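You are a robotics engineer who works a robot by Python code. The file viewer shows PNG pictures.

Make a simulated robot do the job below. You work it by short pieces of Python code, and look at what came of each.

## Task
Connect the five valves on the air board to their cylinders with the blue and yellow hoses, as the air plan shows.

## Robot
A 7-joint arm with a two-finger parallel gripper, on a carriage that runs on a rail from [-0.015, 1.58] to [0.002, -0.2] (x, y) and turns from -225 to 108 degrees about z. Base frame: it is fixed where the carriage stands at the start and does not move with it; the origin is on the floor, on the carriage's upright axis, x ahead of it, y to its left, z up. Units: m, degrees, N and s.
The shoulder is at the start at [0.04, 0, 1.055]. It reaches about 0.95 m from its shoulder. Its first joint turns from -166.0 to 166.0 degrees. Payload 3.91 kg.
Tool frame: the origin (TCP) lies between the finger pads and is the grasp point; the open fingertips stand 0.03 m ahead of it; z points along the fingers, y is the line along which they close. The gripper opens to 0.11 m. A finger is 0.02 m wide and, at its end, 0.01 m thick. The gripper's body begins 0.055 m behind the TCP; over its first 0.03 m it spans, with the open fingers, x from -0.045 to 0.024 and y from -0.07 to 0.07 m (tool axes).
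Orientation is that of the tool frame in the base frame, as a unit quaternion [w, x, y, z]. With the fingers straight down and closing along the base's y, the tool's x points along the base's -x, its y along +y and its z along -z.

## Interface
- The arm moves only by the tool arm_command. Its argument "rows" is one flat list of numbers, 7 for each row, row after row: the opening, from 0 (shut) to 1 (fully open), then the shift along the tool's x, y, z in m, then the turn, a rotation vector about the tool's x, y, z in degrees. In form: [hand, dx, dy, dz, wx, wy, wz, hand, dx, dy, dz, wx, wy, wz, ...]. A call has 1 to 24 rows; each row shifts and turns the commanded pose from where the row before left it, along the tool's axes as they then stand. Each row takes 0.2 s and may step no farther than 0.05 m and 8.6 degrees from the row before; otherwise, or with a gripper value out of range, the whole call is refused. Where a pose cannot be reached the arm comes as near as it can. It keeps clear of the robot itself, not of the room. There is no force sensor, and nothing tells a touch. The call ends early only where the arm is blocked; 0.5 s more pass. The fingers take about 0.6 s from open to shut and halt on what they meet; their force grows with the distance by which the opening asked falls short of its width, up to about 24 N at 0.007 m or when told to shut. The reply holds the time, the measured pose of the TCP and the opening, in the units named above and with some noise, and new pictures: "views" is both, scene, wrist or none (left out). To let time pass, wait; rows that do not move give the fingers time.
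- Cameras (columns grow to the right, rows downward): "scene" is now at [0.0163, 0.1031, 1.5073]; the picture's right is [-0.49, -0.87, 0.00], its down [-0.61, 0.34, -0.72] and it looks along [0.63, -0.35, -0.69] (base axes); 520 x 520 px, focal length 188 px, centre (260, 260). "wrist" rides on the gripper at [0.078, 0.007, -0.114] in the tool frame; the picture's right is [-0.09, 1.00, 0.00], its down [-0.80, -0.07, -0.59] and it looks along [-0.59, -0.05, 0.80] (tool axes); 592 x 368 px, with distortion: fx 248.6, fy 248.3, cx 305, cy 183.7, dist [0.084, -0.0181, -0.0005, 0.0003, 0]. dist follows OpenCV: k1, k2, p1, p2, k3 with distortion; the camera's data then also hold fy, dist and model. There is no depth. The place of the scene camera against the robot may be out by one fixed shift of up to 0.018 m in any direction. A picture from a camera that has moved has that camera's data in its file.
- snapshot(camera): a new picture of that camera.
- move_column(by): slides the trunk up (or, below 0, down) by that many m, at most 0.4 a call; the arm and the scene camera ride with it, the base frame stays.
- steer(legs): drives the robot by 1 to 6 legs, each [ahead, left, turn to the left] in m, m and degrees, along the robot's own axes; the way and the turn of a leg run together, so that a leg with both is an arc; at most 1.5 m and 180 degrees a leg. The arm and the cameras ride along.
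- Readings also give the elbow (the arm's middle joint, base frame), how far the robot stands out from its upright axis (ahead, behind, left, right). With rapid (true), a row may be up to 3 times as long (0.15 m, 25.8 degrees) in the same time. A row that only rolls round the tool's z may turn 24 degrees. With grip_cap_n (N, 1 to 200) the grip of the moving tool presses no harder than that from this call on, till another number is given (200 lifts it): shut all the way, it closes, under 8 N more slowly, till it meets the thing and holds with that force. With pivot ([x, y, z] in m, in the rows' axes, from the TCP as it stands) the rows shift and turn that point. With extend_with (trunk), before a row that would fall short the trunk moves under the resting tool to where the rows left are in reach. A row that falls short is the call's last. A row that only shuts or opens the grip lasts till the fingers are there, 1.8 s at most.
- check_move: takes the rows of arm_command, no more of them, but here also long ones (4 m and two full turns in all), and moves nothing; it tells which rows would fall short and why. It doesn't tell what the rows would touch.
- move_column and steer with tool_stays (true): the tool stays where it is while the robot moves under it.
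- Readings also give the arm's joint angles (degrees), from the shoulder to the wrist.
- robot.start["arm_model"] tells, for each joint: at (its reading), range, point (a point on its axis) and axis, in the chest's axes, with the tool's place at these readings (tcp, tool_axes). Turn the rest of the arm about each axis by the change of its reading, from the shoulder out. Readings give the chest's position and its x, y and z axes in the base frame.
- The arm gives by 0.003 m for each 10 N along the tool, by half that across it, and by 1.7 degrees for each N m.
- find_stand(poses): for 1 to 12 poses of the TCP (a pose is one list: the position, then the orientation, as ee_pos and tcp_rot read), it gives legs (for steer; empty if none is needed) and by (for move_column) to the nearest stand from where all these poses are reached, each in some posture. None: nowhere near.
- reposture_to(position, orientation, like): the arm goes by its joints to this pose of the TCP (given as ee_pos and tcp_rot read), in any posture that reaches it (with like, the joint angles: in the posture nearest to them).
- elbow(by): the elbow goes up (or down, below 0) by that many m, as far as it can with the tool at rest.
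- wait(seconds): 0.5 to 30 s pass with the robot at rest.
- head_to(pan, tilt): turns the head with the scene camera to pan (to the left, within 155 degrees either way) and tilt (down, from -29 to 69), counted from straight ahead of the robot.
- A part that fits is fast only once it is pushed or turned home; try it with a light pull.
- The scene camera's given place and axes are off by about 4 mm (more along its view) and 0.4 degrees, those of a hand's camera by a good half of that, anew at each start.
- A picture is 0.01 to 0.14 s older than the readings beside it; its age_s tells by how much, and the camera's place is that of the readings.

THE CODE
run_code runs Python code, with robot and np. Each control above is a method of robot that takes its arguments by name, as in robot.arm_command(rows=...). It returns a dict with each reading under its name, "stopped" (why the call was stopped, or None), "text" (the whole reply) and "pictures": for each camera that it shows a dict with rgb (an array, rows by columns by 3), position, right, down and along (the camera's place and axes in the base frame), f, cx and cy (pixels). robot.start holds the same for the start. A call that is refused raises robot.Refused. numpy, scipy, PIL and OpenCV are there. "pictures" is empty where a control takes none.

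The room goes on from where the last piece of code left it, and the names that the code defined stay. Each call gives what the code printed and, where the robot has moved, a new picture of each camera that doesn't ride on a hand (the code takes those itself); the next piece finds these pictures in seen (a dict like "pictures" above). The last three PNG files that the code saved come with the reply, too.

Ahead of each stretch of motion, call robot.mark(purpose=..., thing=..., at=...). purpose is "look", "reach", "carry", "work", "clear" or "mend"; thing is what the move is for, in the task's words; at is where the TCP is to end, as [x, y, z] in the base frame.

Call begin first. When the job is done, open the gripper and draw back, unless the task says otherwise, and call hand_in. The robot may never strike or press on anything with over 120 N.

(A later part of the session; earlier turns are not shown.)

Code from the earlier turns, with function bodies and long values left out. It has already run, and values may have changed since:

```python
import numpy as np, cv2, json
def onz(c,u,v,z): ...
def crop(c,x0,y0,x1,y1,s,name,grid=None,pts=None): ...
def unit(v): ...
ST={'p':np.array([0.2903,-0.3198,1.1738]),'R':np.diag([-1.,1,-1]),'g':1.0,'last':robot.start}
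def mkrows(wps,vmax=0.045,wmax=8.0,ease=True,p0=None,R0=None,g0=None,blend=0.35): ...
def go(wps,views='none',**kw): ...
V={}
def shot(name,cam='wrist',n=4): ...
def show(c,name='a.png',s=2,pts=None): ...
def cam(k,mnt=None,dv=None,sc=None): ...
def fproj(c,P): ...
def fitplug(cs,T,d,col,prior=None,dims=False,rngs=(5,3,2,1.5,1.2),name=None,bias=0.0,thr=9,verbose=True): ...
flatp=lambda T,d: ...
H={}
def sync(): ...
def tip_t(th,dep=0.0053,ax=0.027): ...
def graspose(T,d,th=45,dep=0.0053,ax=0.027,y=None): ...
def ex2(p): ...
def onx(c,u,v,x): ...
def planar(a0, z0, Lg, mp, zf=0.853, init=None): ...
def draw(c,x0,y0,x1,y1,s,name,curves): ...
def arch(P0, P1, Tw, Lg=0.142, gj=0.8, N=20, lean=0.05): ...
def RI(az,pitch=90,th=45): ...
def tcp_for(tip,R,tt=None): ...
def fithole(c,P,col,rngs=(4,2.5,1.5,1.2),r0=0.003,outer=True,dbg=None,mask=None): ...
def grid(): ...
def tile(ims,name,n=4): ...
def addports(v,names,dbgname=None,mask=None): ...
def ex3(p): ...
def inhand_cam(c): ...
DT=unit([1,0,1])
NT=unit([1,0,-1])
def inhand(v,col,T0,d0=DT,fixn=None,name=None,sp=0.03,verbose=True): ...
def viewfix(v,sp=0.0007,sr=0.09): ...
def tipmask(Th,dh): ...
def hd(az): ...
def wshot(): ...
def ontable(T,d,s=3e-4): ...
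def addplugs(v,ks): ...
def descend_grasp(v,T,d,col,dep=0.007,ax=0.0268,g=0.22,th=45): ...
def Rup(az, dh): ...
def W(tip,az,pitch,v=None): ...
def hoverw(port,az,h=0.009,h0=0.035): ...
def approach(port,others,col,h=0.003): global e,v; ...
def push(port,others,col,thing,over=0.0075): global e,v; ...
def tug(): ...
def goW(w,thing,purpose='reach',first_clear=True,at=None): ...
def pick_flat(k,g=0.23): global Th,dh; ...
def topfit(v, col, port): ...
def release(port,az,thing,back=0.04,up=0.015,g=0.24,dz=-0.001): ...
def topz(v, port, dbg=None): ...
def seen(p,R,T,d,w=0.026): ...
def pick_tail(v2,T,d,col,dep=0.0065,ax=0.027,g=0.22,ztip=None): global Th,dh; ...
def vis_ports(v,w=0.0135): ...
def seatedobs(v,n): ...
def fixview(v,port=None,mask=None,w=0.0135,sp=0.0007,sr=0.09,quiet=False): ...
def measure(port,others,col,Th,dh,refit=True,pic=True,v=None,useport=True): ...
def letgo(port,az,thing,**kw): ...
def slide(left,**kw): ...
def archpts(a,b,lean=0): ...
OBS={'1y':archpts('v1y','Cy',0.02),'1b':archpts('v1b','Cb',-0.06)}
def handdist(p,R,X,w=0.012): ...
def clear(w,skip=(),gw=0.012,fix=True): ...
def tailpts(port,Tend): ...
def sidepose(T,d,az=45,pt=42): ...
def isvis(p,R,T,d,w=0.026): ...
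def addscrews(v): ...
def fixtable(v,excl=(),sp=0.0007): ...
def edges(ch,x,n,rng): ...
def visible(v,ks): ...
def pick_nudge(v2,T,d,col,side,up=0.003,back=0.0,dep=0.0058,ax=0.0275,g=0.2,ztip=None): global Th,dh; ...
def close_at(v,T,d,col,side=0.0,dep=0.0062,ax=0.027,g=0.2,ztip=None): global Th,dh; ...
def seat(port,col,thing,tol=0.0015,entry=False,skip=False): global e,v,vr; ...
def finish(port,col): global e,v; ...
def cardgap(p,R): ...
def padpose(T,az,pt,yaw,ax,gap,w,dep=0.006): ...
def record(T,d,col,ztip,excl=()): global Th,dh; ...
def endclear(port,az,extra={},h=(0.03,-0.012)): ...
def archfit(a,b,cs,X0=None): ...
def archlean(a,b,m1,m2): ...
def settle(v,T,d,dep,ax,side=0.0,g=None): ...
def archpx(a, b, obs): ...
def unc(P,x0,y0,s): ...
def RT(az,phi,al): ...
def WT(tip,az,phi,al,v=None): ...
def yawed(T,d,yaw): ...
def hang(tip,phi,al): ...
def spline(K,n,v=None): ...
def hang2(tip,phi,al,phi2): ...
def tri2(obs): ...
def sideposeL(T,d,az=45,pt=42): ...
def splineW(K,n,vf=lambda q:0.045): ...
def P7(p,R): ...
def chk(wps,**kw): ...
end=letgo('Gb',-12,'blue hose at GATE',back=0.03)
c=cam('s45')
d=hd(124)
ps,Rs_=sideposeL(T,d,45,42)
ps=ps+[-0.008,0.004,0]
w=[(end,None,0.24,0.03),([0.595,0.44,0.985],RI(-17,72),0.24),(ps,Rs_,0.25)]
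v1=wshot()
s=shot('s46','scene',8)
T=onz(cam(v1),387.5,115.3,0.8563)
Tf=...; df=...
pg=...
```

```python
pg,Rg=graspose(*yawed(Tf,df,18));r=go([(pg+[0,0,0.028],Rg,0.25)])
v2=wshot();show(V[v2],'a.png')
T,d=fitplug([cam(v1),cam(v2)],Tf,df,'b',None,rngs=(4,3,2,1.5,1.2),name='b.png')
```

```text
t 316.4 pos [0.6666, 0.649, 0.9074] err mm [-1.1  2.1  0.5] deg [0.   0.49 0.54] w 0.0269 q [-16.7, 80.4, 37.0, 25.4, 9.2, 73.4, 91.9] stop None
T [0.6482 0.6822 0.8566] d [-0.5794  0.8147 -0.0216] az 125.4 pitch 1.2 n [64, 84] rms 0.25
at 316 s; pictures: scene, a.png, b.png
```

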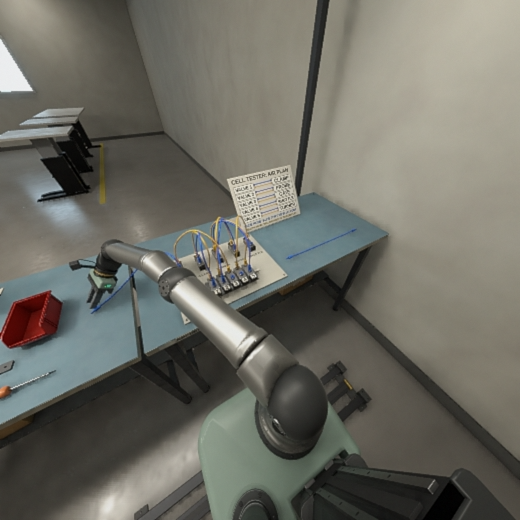

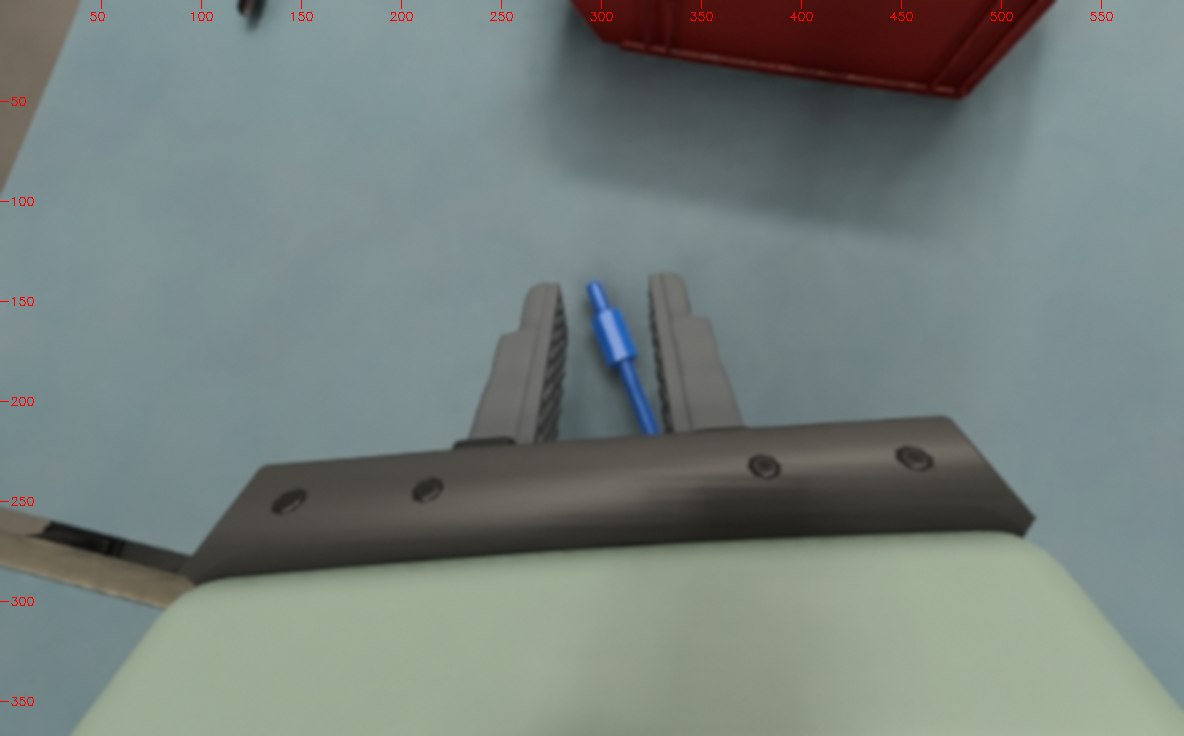

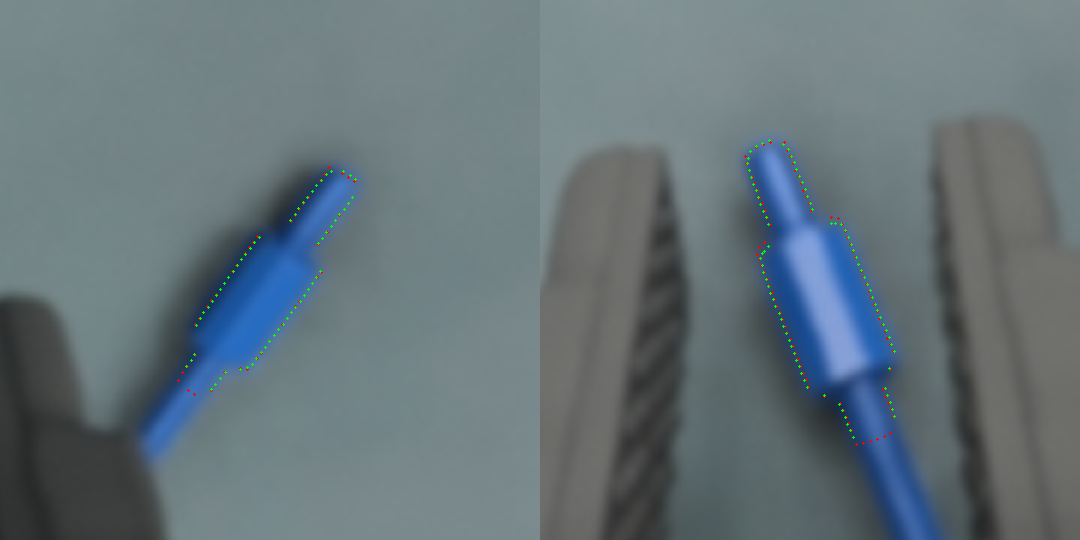

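```python
d=unit(d*[1,1,0]-[0,0,0.01]);T2,d2=yawed(T,d,18)
pg,Rg=graspose(T2,d2,45,0.0056,0.0262);r=chk([(pg,Rg,0.24)]);assert 'every row' in r['text']
v4=descend_grasp(v2,T2,d2,'b',dep=0.0056,ax=0.0262,g=0.24);cc=cam(v4);cc['w']=0.0135;p,R=cc['tool']
T4,d4=fitplug([cc],T2,d2,'b',lambda T_,d_:[(T_[2]-0.8565)/2e-5,(d_[2]+0.01)/1e-3],rngs=(4,3,2,1.5,1.2),name='b.png');Th=R.T@(T4-p);dh=R.T@d4
print('in hand: axial %.1f depth %.1f side %.1f tilt %.1f yaw %.1f'%(Th@DT*1e3,Th@NT*1e3,Th[1]*1e3,np.degrees(np.arcsin(dh@NT)),np.degrees(np.arcsin(dh[1]))));show(V[v4],'a.png')
OBS.pop('tail',None)
for az in(-10,-5,0,5,10,15): endclear('v3b',az)
```

```text
1 every row is in reach
t 317.1 pos [0.6673, 0.6486, 0.88] err mm [-0.4  1.7  0.8] deg [-0.07  0.76  0.28] w 0.0269 q [-16.7, 82.0, 36.3, 26.3, 9.1, 71.0, 91.2] stop None
grasp err mm [0.3 1.2 0.6]
t 317.7 pos [0.6672, 0.6486, 0.8801] err mm [-0.5  1.7  0.9] deg [-0.07  0.76  0.28] w 0.011 q [-16.7, 81.9, 36.3, 26.4, 9.1, 70.9, 91.2] stop None
T [0.6549 0.6881 0.8565] d [-0.2687  0.9632 -0.0099] az 105.6 pitch 0.6 n [99] rms 0.47 
in hand: axial 41.9 depth -22.0 side 0.8 tilt -0.0 yaw 2.0
v3b -10 {'1b': '22 body', '2b': '11 finger', '3y': '30 tip', 'ports': '16 tip'}
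v3b -5 {'1b': '28 body', '2b': '12 finger', '3y': '31 tip', 'ports': '17 tip'}
v3b 0 {'2b': '14 finger', '3y': '31 tip', 'ports': '16 tip'}
v3b 5 {'2b': '15 finger', '3y': '31 tip', 'ports': '15 tip'}
v3b 10 {'5b': '28 body', '2b': '17 tip', '3y': '30 tip', 'ports': '14 tip'}
v3b 15 {'5b': '22 body', '2b': '17 tip', '3y': '30 tip', 'ports': '14 tip'}
at 318 s; pictures: scene, b.png, a.png
```

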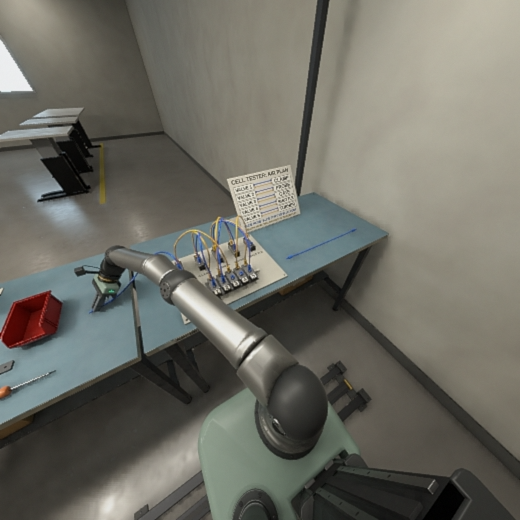

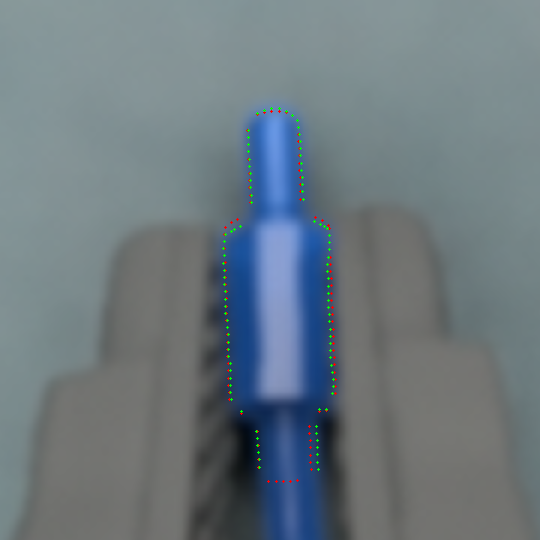

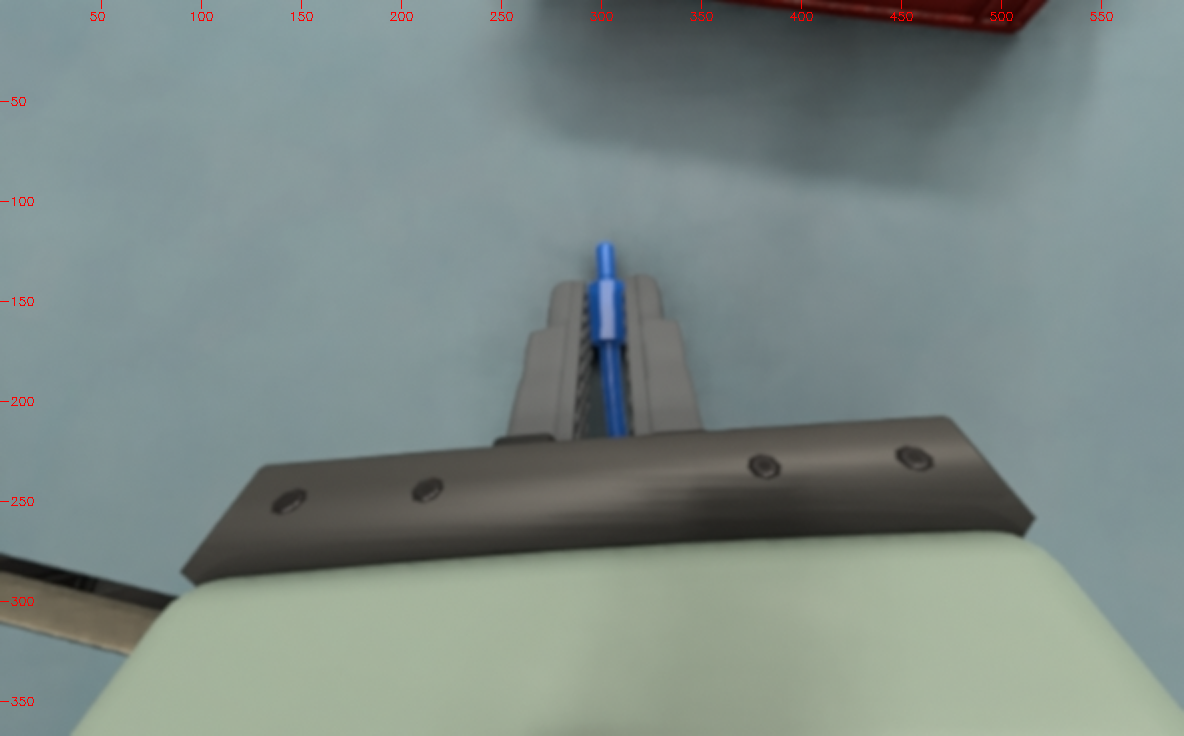

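```python
az=3;dh=unit(dh*[1,0.4,1]);Th[1]=0.0005
K=[[0.648,0.676,0.89,-71,5],[0.595,0.555,1.01,-52,24],[0.55,0.42,1.10,-30,38],[0.52,0.29,1.125,-6,47],[0.49,0.20,1.10,8,58],[0.472,0.16,1.04,6,74],[0.473,0.153,0.985,az,87],[0.488,0.154,0.95,az,90]]
w=[W(K[0][:3],*K[0][3:],0.03)]+splineW(K,21,lambda q:0.045 if q[2]>1.0 or q[1]>0.3 else 0.03)+hoverw('v3b',az,h=0.007,h0=0.022)
clear(w+hoverw('v3b',az,-0.012,0)[1:],skip=('v3b',));chk(w);print(len(mkrows(w)[0]))
A=np.concatenate(list(OBS.values()));print([round(float(np.linalg.norm(A-q[:3],axis=1).min()),3) for q in spline(K,21)])
```

```text
{'1b': '37mm body @49/50 (end 37)', '5b': '37mm body @49/50 (end 37)', '2y': '38mm tip @47/50 (end 39)', '2b': '14mm finger @49/50 (end 14)', '4y': '37mm tip @48/50 (end 38)', '3y': '31mm tip @49/50 (end 31)', 'ports': '16mm tip @49/50 (end 16)'}
22 every row is in reach
22
[0.148, 0.196, 0.249, 0.239, 0.222, 0.183, 0.141, 0.102, 0.074, 0.058, 0.059, 0.069, 0.079, 0.072, 0.066, 0.06, 0.057, 0.055, 0.052, 0.048, 0.044]
at 318 s; pictures: scene
```

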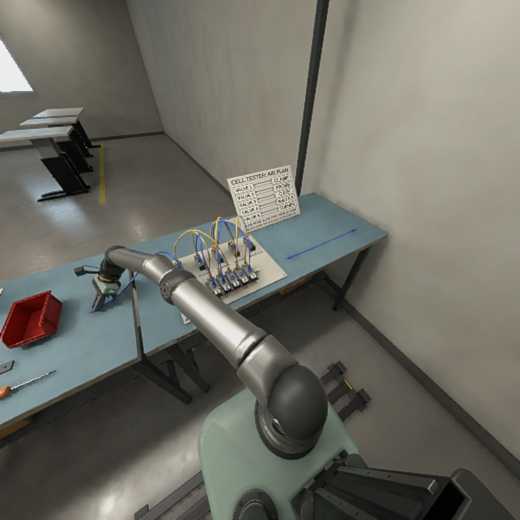

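```python
goW(w,'blue hose to valve 3 blue port','carry')
e,Th,dh,v=measure('v3b',None,'b',Th,dh);show(V[v],'b.png')
s=shot('s47','scene',8);crop(s,150,190,330,320,6,'c.png',10)
```

```text
t 323.1 pos [0.4851, 0.1534, 0.9615] err mm [ 0.8 -0.3  1.1] deg [-0.01  0.42  0.14] w 0.0109 q [12.7, 12.9, 1.2, 141.8, 151.2, 20.8, -164.3] stop None
w165 fix mm [ 0.4  0.2 -0. ] v3b(-0.1,0.2) v4b(-0.0,-0.2) v1b[0.0] v5y[0.5] v5b[-0.0]
w165 tip axial 41.09 depth -22.05 side 0.29 mm; tilt -0.0 yaw -0.2
w165 tip-port mm [0.48 0.81 8.18] dir [-0.006 -0.016 -1.   ] port in tool (ax,depth,side) [ 8.19  0.47 -0.68]
at 323 s; pictures: scene, a.png, b.png, c.png
```

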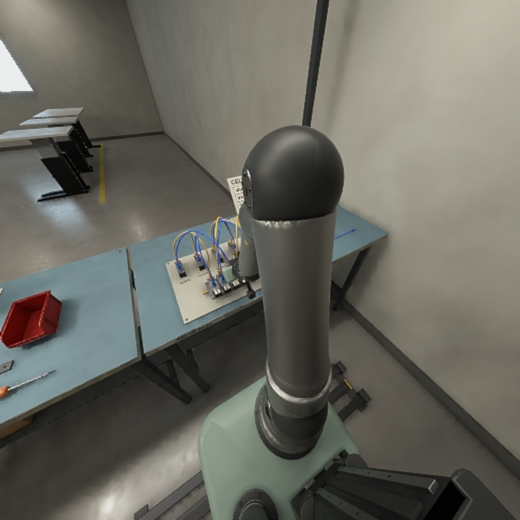

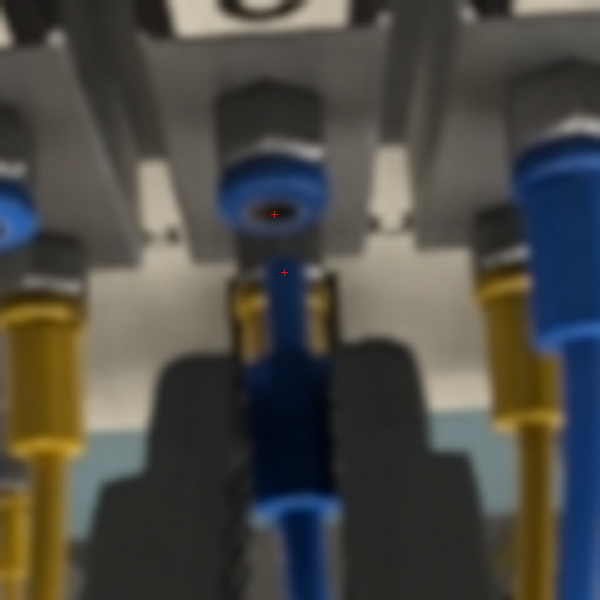

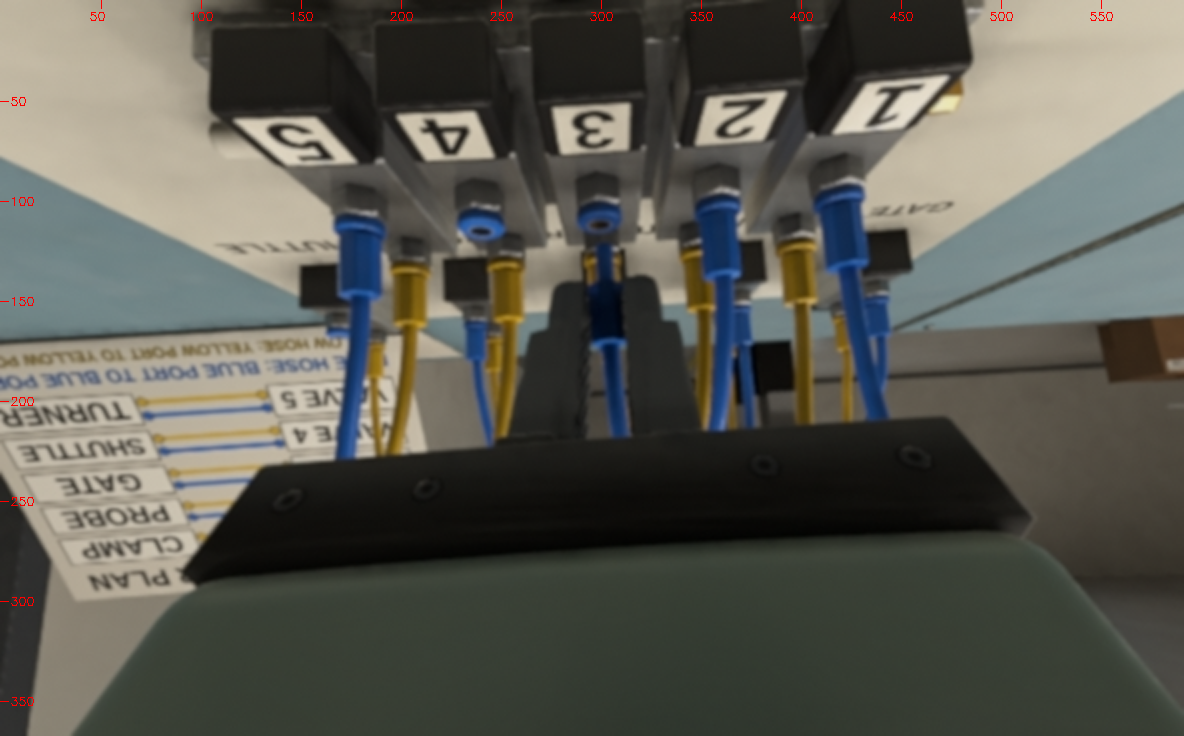

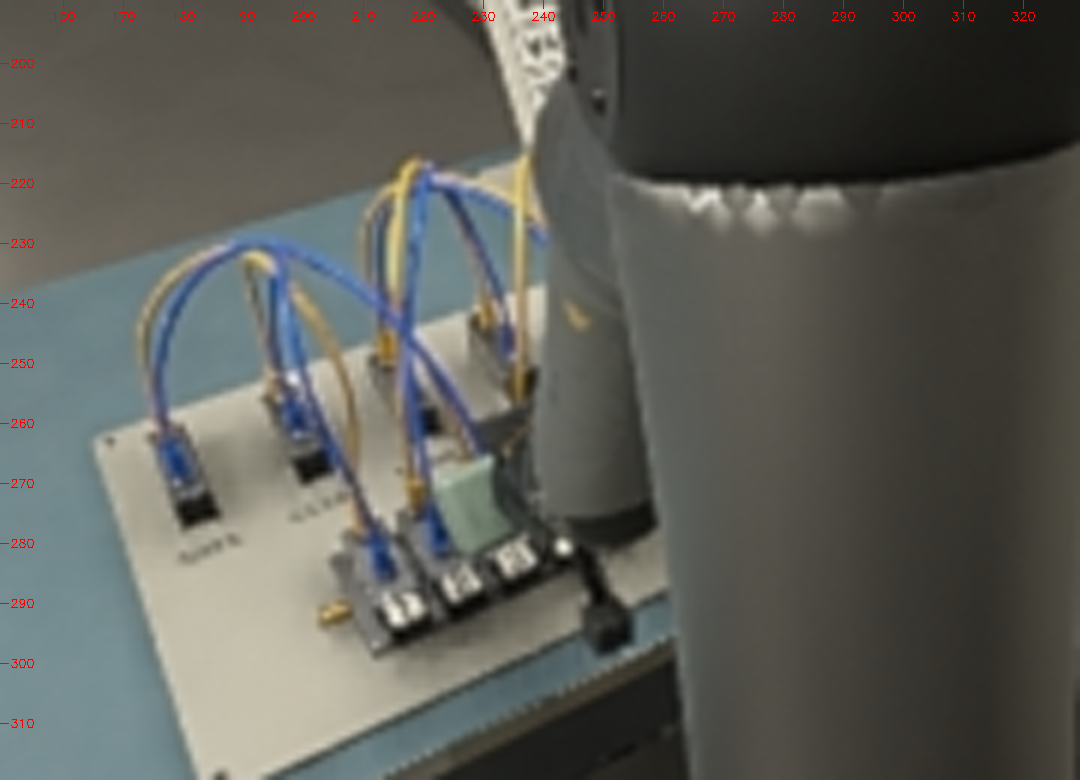

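```python
r=chk([(ST['p']-e-[0,0,0.021],None,0,0.006)]);assert 'every row' in r['text']
seat('v3b','b','blue hose into valve 3 blue port')
end=letgo('v3b',3,'blue hose at valve 3',g=0.21,back=0.028,up=0.02)
```

```text
6 every row is in reach
t 323.6 pos [0.485, 0.1529, 0.9567] err mm [ 1.2 -0.   1.5] deg [0.09 0.42 0.18] w 0.0109 q [12.7, 13.6, 0.8, 142.0, 151.3, 21.6, -164.8] stop None
w166 fix mm [ 0.1 -0.3  0.4] v4b(0.2,-0.1) v3b(-0.1,0.3) v1b[0.0] v5b[-0.2]
w166 tip-port mm [-0.17 -1.06  4.22] dir [-0.005 -0.016 -1.   ] port in tool (ax,depth,side) [ 4.2  -0.26  1.1 ]
t 325.1 pos [0.4823, 0.155, 0.9392] err mm [-1.6  1.3  8. ] deg [ 0.03 -1.18  0.15] w 0.0109 q [-0.7, 17.5, -13.5, 143.2, 151.4, 29.1, -163.2] stop None
w167 fix mm [ 0.3  0.  -0.8] v4b(0.4,-0.5) v1b[-0.2] v5b[-0.2]
w167 tip-port mm [ -0.49   0.07 -13.18] dir [ 0.023 -0.017 -1.   ] port in tool (ax,depth,side) [-13.17  -0.77  -0.29]
depth by reading 13.3, top 18.5
t 325.8 pos [0.4844, 0.1543, 0.9401] err mm [ 0.5  0.6 -0.2] deg [-0.07  0.42 -0.01] w 0.0109 q [-3.6, 16.9, -16.3, 142.5, 148.6, 26.6, -159.6] stop None
w168 fix mm [-0.2 -0.4 -1. ] v4b(-0.1,-0.2) v1b[-0.0] v5y[0.6] v5b[-0.2]
w168 tip-port mm [ -0.38  -0.05 -12.95] dir [-0.004 -0.019 -1.   ] port in tool (ax,depth,side) [-12.95  -0.31  -0.16]
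after pull: moved 0.2 mm, top 19.1
t 326.6 pos [0.4835, 0.1561, 0.9393] err mm [-0.4  2.4 -0. ] deg [0.03 0.53 0.03] w 0.0227 q [-5.4, 17.3, -18.2, 142.6, 148.1, 27.2, -158.8] stop None
w169 fix mm [-0.2 -0.1 -1.2] v4b(0.2,-0.6) v1b[-0.1] v5y[0.2] v5b[-0.3]
top after release 18.9
at 327 s; pictures: scene, b.png, a.png, c.png
```

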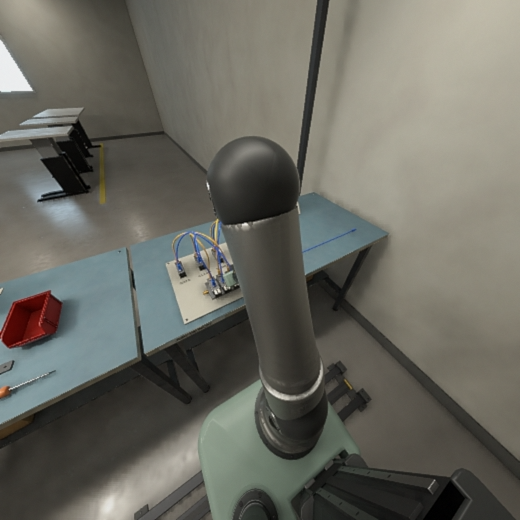

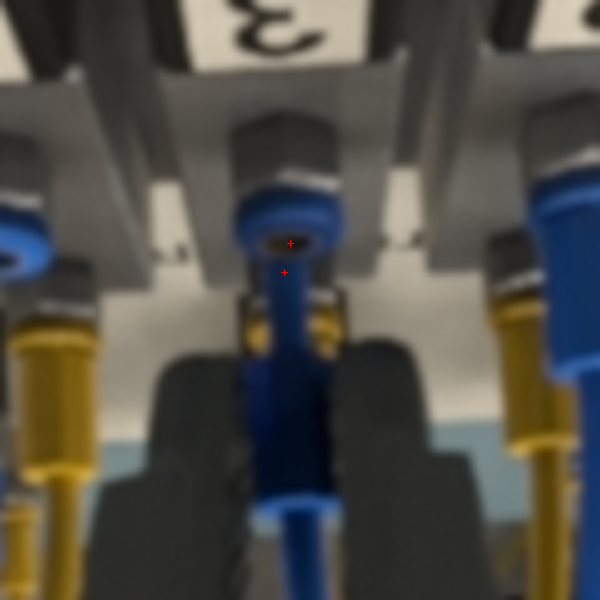

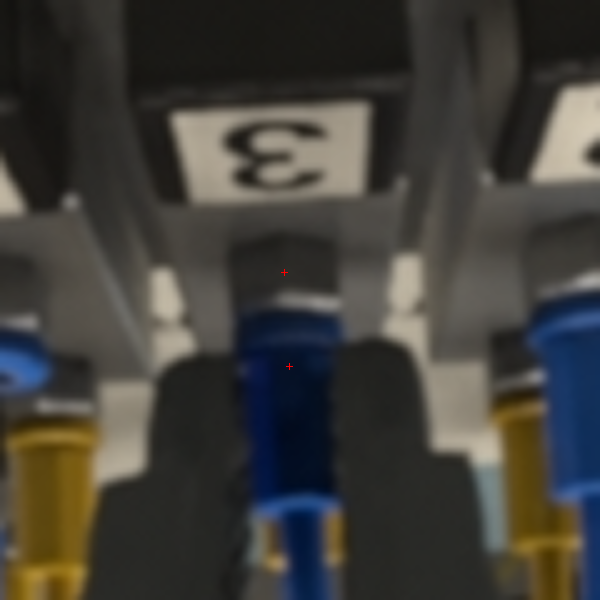

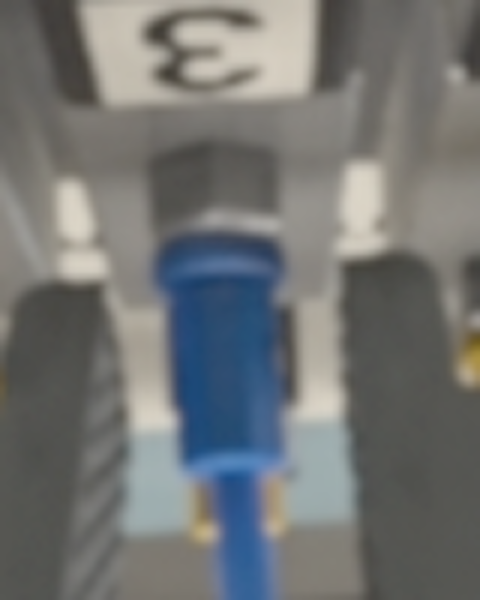

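```python
OBS['3b']=archlean('v3b','Gb',-0.015,0.008)
pg,Rg=graspose(*H['B3'],dep=0.0058,ax=0.0268)
for e_ in([(end,None,0.21,0.03)],[(end+[-0.004,0,0.004],RI(3,82),0.21,0.03)]):
    w=e_+[([0.438,0.15,1.0],RI(-6,62),0.24)]
    clear(w+[([0.44,-0.18,1.0],None,0.24)],gw=0.023,skip=('v3b','3b'));chk(w)
```

```text
{'5b': '47mm tip @19/40 (end 182)', '2b': '17mm tip @0/40 (end 285)', '4y': '46mm tip @0/40 (end 224)', '3y': '44mm tip @0/40 (end 290)', 'ports': '21mm tip @0/40 (end 238)'}
6 every row is in reach
{'1b': '43mm body @0/39 (end 355)', '5b': '42mm body @0/39 (end 182)', '2y': '43mm tip @0/39 (end 296)', '2b': '15mm tip @0/39 (end 285)', '4y': '41mm tip @0/39 (end 224)', '3y': '38mm tip @0/39 (end 290)', 'ports': '15mm tip @0/39 (end 238)'}
6 every row is in reach
at 327 s; pictures: scene
```

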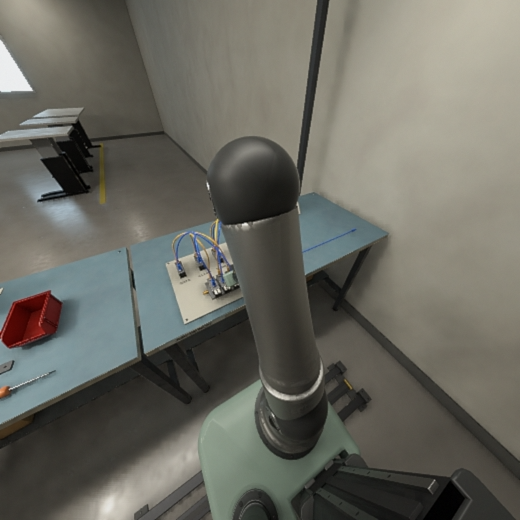

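```python
w=[(end+[-0.002,0,0.002],RI(3,86),0.21,0.03),([0.438,0.15,1.0],RI(-8,61),0.24)]
r=chk(w);assert 'every row' in r['text']
go(w[:1],ease=False);goW(w[1:],'blue hose, first end',at=pg)
r=slide(-0.335)
w=[(pg+[0,0,0.028],Rg,0.24)];clear(w,gw=0.026);r=chk(w+[(pg,Rg,0.23)])
s=shot('s48','scene',8);crop(s,40,200,260,370,5,'c.png',10);v=wshot();show(V[v],'a.png')
```

```text
6 every row is in reach
t 327.5 pos [0.4539, 0.1529, 0.9624] err mm [-0.   0.7  0.1] deg [-0.01  0.36 -0.06] w 0.0227 q [-5.6, 9.5, -19.5, 144.8, 134.9, 19.1, -147.4] stop None
t 330.5 pos [0.4379, 0.1514, 1.0007] err mm [-0.1  1.4  0.7] deg [0.21 0.31 0.03] w 0.0261 q [-63.8, 23.9, -83.4, 130.9, 45.2, 38.4, -42.3] stop None
time_s: 332.9
ee_pos: [0.4422, -0.1781, 0.999]
tcp_rot: [0.137, 0.067, 0.988, -0.007]
width: 0.0261
joint angles: [-63.8, 23.9, -83.4, 130.9, 45.2, 38.3, -42.3]
elbow: [0.1449, 0.0069, 1.4001]
trunk travel left (down, up): [-0.5, 0.09]
robot x, y, heading: [0.0027, -0.114, -0.2]
stands out: [0.469, 0.209, 1.91, 0.293]
chest position: [0.0013, -0.1181, 1.0563]
chest axes: [[1.0, -0.0029, -0.0001], [0.0029, 1.0, 0.0001], [0.0001, -0.0001, 1.0]]
head pan, tilt: [-29.2, 43.9]
t 332.9 pos [0.4422, -0.1781, 0.999] err mm [ 0.2  1.4 -2. ] deg [0.28 0.19 0.11] w 0.0261 q [-63.8, 23.9, -83.4, 130.9, 45.2, 38.3, -42.3] stop None
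{}
14 every row is in reach
at 333 s; pictures: scene, c.png, a.png
```

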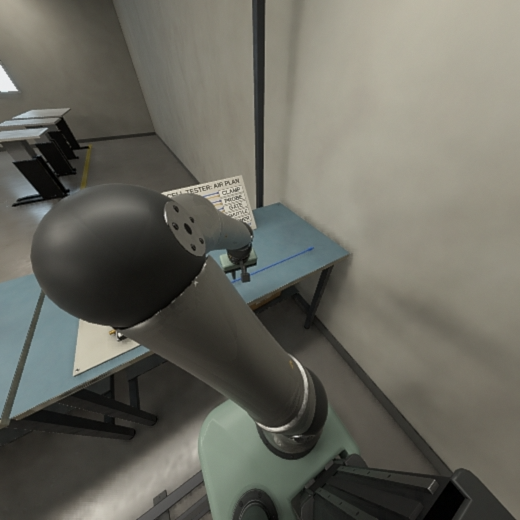

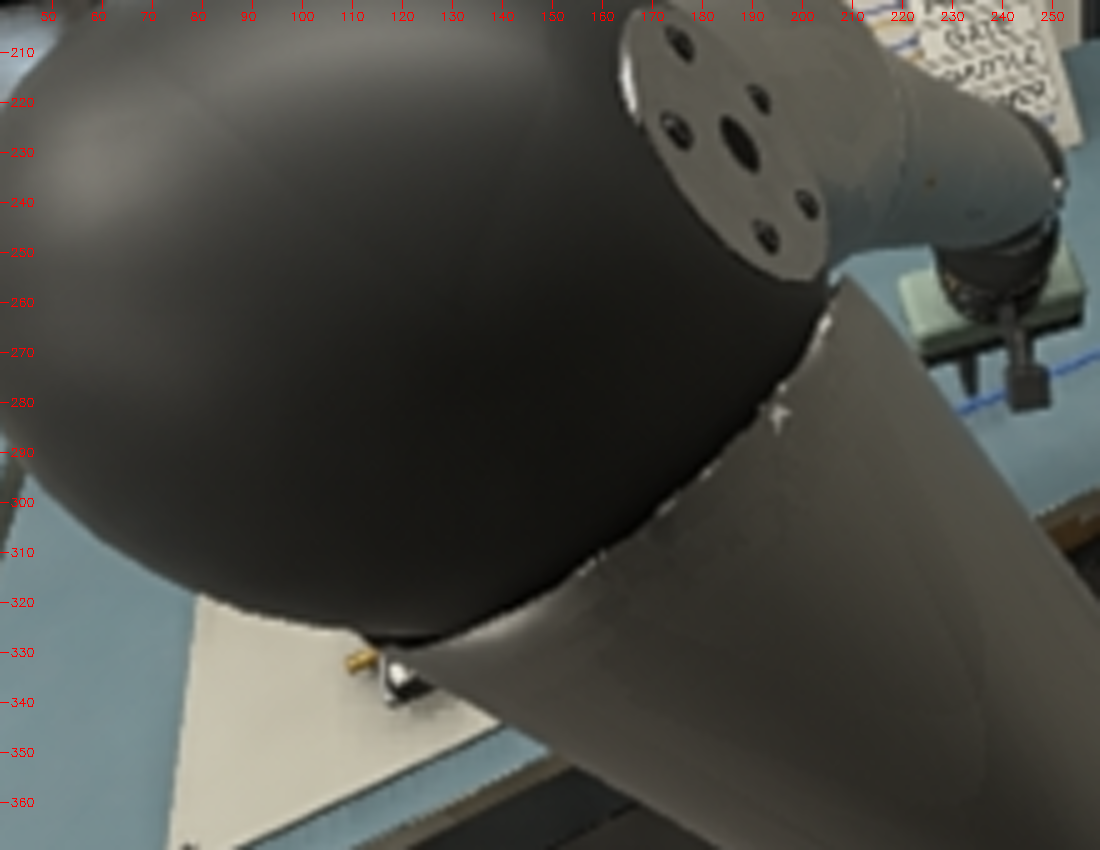

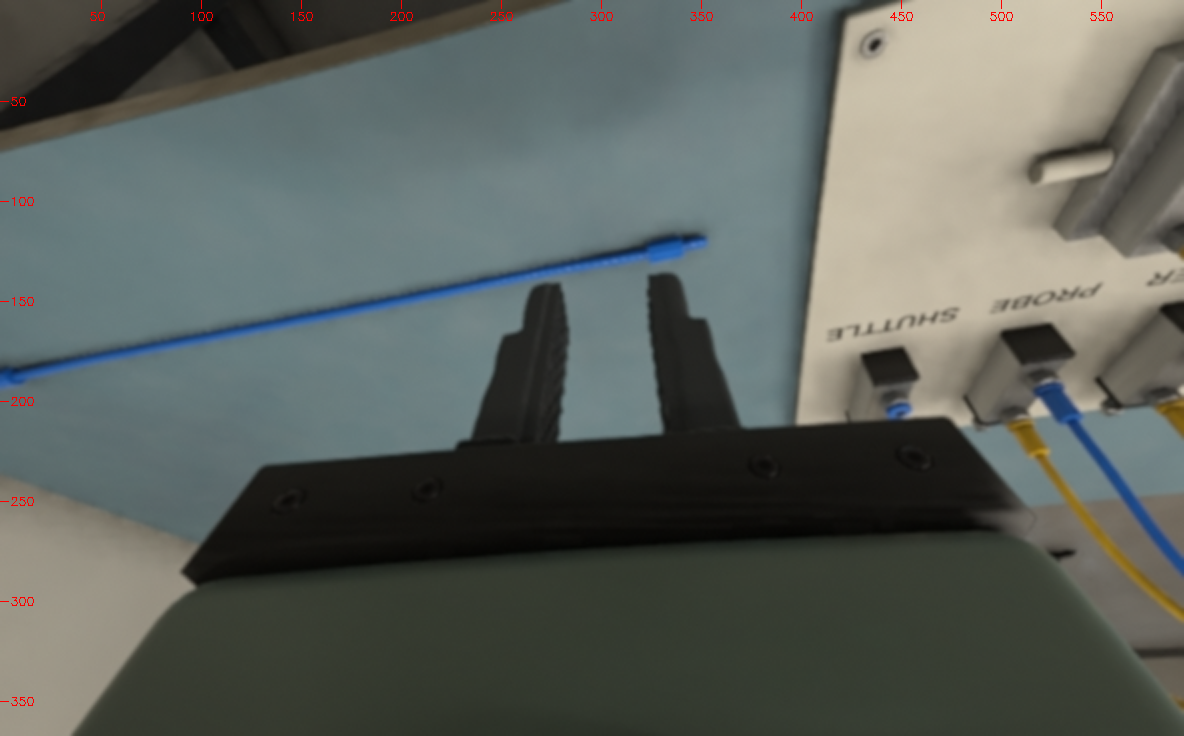

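```python
go([(pg+[0,0,0.028],Rg,0.24)])
pick_flat('B3',g=0.23)
s=shot('s49','scene',8);crop(s,60,215,220,360,7,'c.png',10)
for az in(5,12,20,28,36): endclear('Sb',az)
```

```text
t 336.1 pos [0.5253, -0.1763, 0.9041] err mm [-1.1  0.4 -2.7] deg [0.4  0.45 0.22] w 0.0261 q [-14.1, 55.4, -51.9, 101.3, 73.1, 94.5, 21.1] stop None
T [ 0.5247 -0.136   0.8567] d [-0.007  1.     0.   ] az 90.4 pitch -0.0 n [80] rms 0.21 
t 337.0 pos [0.5252, -0.1743, 0.8799] err mm [-0.7  2.7 -1. ] deg [0.44 0.26 0.24] w 0.0261 q [-13.0, 57.5, -50.1, 101.4, 74.4, 92.9, 19.2] stop None
grasp err mm [0.2 2.5 1.1]
t 337.5 pos [0.5249, -0.1743, 0.8799] err mm [-1.   2.7 -1. ] deg [ 0.41  0.27 -0.2 ] w 0.0108 q [-13.1, 57.4, -50.1, 101.7, 74.7, 92.7, 19.4] stop None
T [ 0.5241 -0.1355  0.8567] d [-0.0034  1.      0.0001] az 90.2 pitch -0.0 n [100] rms 0.44 
in hand: axial 40.4 depth -23.5 side -0.2 tilt -0.4 yaw -0.0 []
Sb 5 {'5b': '30 back', '5y': '19 body', '4y': '27 back'}
Sb 12 {'5y': '29 body'}
Sb 20 {}
Sb 28 {}
Sb 36 {'4y': '31 tip'}
at 338 s; pictures: scene, b.png, a.png, c.png
```

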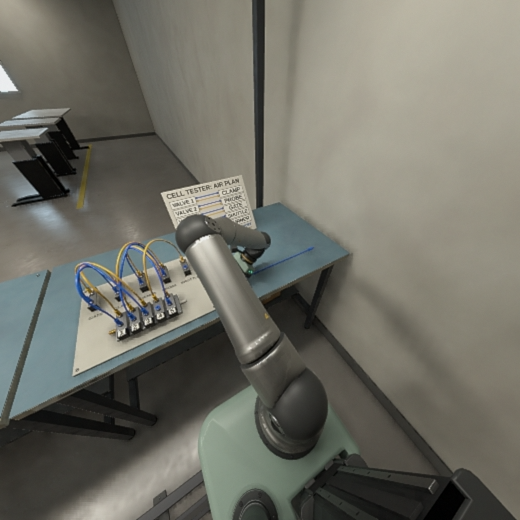

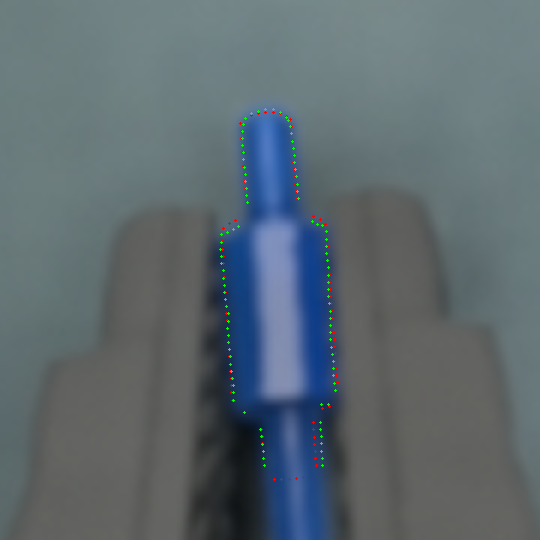

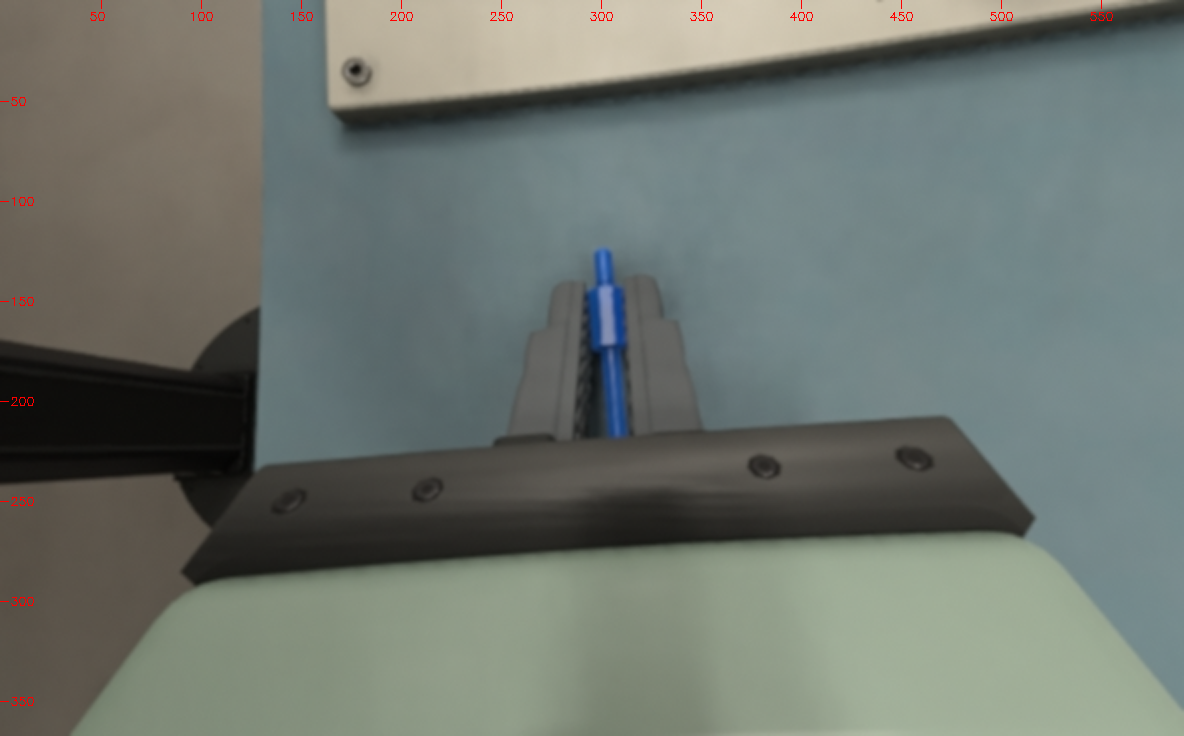

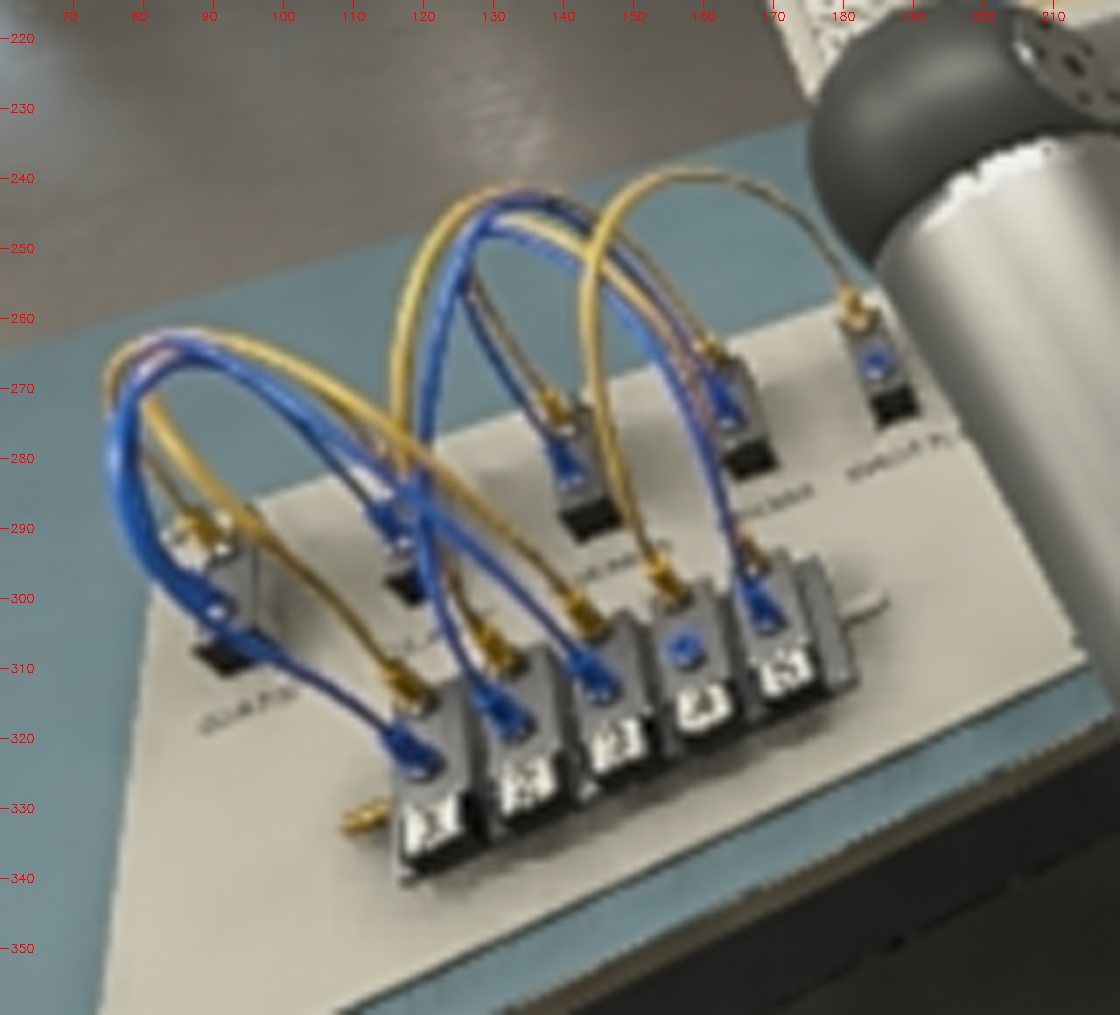

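```python
az=16;Th[1]=0.0002
w=[WT([0.528,-0.133,0.888],-89,-90,85,0.03),WT([0.575,-0.115,0.94],-52,-92,52),WT([0.64,-0.07,0.958],-6,-98,20)]+hoverw('Sb',az,h=0.007,h0=0.028)
clear(w+hoverw('Sb',az,-0.012)[1:],skip=('Sb',));r=chk(w);assert 'every row' in r['text']
goW(w,'blue hose to the SHUTTLE blue port','carry')
e,Th,dh,v=measure('Sb',None,'b',Th,dh);show(V[v],'b.png')
s=shot('s50','scene',8);crop(s,130,205,320,310,6,'c.png',10)
```

```text
{'5y': '36mm body @47/51 (end 43)', '4y': '36mm tip @48/51 (end 36)', 'ports': '35mm tip @50/51 (end 35)'}
21 every row is in reach
t 342.2 pos [0.6465, -0.0246, 0.9498] err mm [-3.4  1.8 -1.2] deg [ 0.52  0.23 -0.12] w 0.0108 q [-56.0, 54.6, -68.0, 113.0, 115.7, 47.3, -92.0] stop None
w173 fix mm [ 0.5 -0.1  0.7] Sb(0.0,0.2) Py[0.0] Pb[0.0] Ty[-0.3] Tb[0.1]
w173 tip axial 39.68 depth -23.46 side -0.02 mm; tilt -0.3 yaw 0.1
w173 tip-port mm [-3.19  1.33  7.22] dir [-0.004  0.011 -1.   ] port in tool (ax,depth,side) [ 7.19 -2.75 -2.21]
at 342 s; pictures: scene, a.png, b.png, c.png
```

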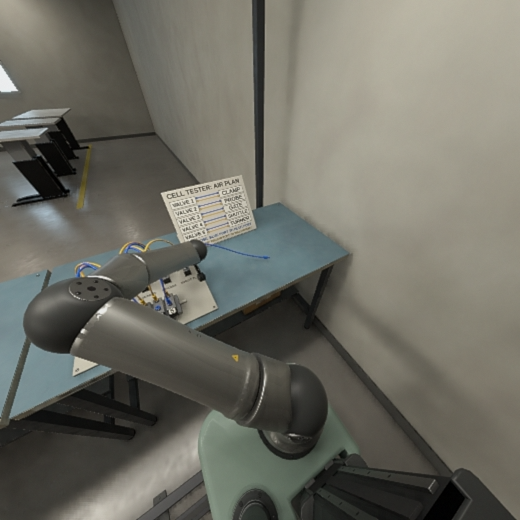

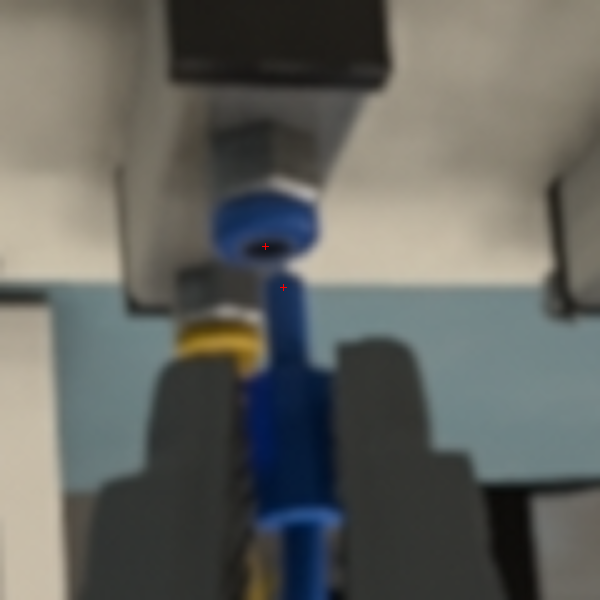

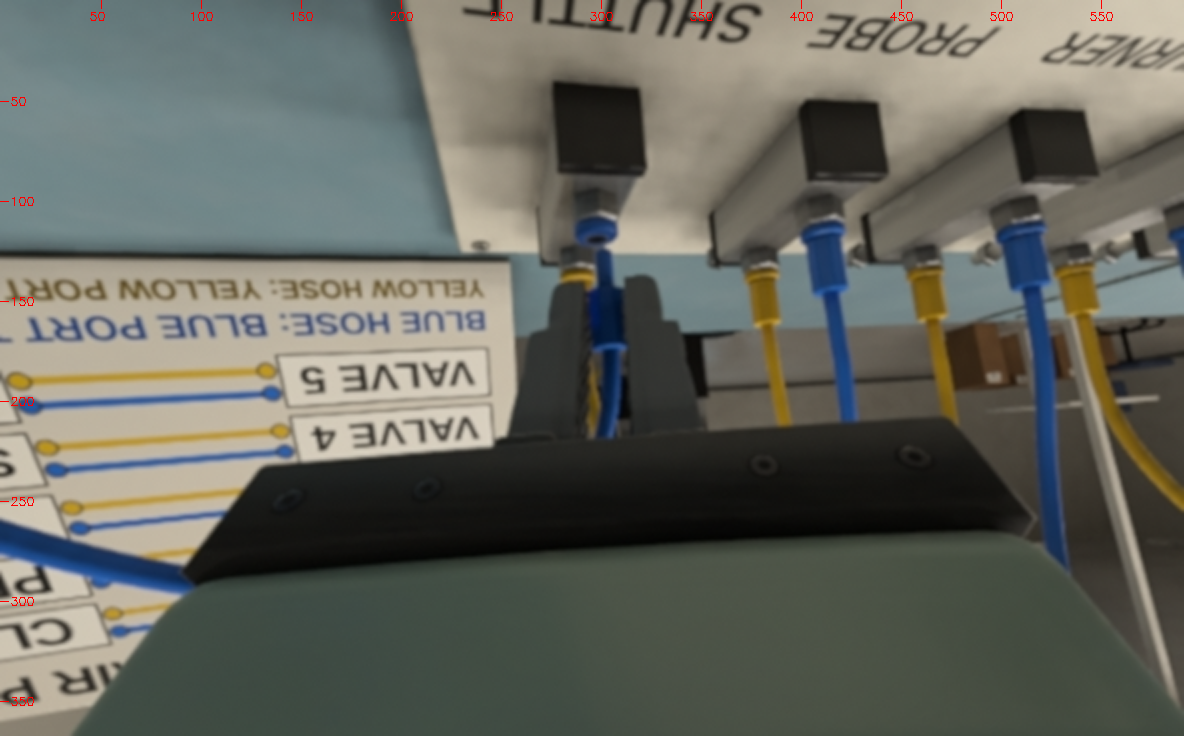

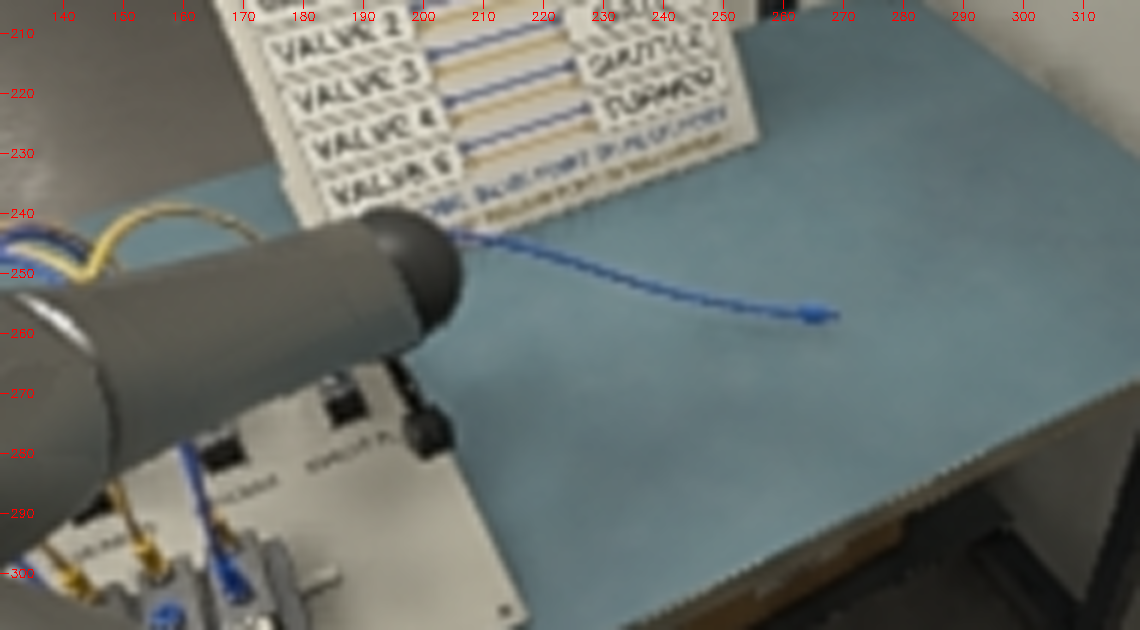

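```python
seat('Sb','b','blue hose into the SHUTTLE blue port')
end=letgo('Sb',16,'blue hose at SHUTTLE',back=0.03)
s=shot('s51','scene',8);c=cam('s51');T=onz(c,269,256.8,0.8535);print(T)
for pt in(8,14,20):
    B=onz(c,257,256,0.8535+0.05*np.sin(np.radians(pt)));dd=T-B;print(pt,np.linalg.norm(dd).round(3),np.degrees(np.arctan2(dd[1],dd[0])).round(1))
crop(s,210,230,300,280,10,'b.png',10,fproj(c,T))
```

```text
t 342.6 pos [0.6487, -0.0266, 0.9449] err mm [-4.4  1.1 -1.8] deg [ 0.52  0.23 -0.12] w 0.0108 q [-55.3, 55.3, -67.4, 112.5, 116.4, 47.5, -92.4] stop None
w174 fix mm [0.7 0.4 0.3] Sb(0.1,0.1) Py[0.0] Pb[-0.0] Ty[-0.2] Tb[-0.0]
w174 tip-port mm [-0.83 -0.08  2.27] dir [-0.003  0.011 -1.   ] port in tool (ax,depth,side) [ 2.26 -0.84 -0.17]
t 343.9 pos [0.6507, -0.0258, 0.9299] err mm [-3.   1.9  5.2] deg [ 0.87 -0.38 -0.12] w 0.0108 q [-54.7, 57.8, -66.6, 112.7, 120.6, 48.8, -94.6] stop None
w175 fix mm [-0.2  0.3 -0. ]  Py[0.0] Pb[0.2] Ty[-0.2] Tb[0.1]
w175 tip-port mm [  1.21   0.32 -12.87] dir [ 0.008  0.016 -1.   ] port in tool (ax,depth,side) [-12.88   1.18   0.17]
depth by reading 12.7, top 19.4
t 344.5 pos [0.6512, -0.0256, 0.9302] err mm [-2.5  2.1 -3.6] deg [ 0.41  0.69 -0.  ] w 0.0108 q [-54.6, 57.3, -66.6, 112.0, 118.0, 48.1, -92.9] stop None
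w176 fix mm [ 0.3 -0.1  0. ]  Py[0.1] Pb[0.1] Ty[-0.2] Tb[-0.0]
w176 tip-port mm [  1.03   0.24 -13.25] dir [-0.012  0.007 -1.   ] port in tool (ax,depth,side) [-13.23   1.26   0.16]
after pull: moved -0.4 mm, top 19.2
t 345.1 pos [0.6525, -0.0264, 0.9324] err mm [-1.2  1.3 -0.4] deg [ 0.5   0.08 -0.  ] w 0.026 q [-54.5, 57.3, -66.7, 112.0, 118.7, 48.3, -93.4] stop None
w177 fix mm [ 0.5 -0.3  0. ]  Py[-0.0] Pb[0.1] Ty[-0.1] Tb[-0.1]
top after release 19.3
[ 0.586  -0.4026  0.8535]
8 0.06 -118.1
14 0.061 -112.9
20 0.063 -107.9
at 345 s; pictures: scene, a.png, c.png, b.png
```

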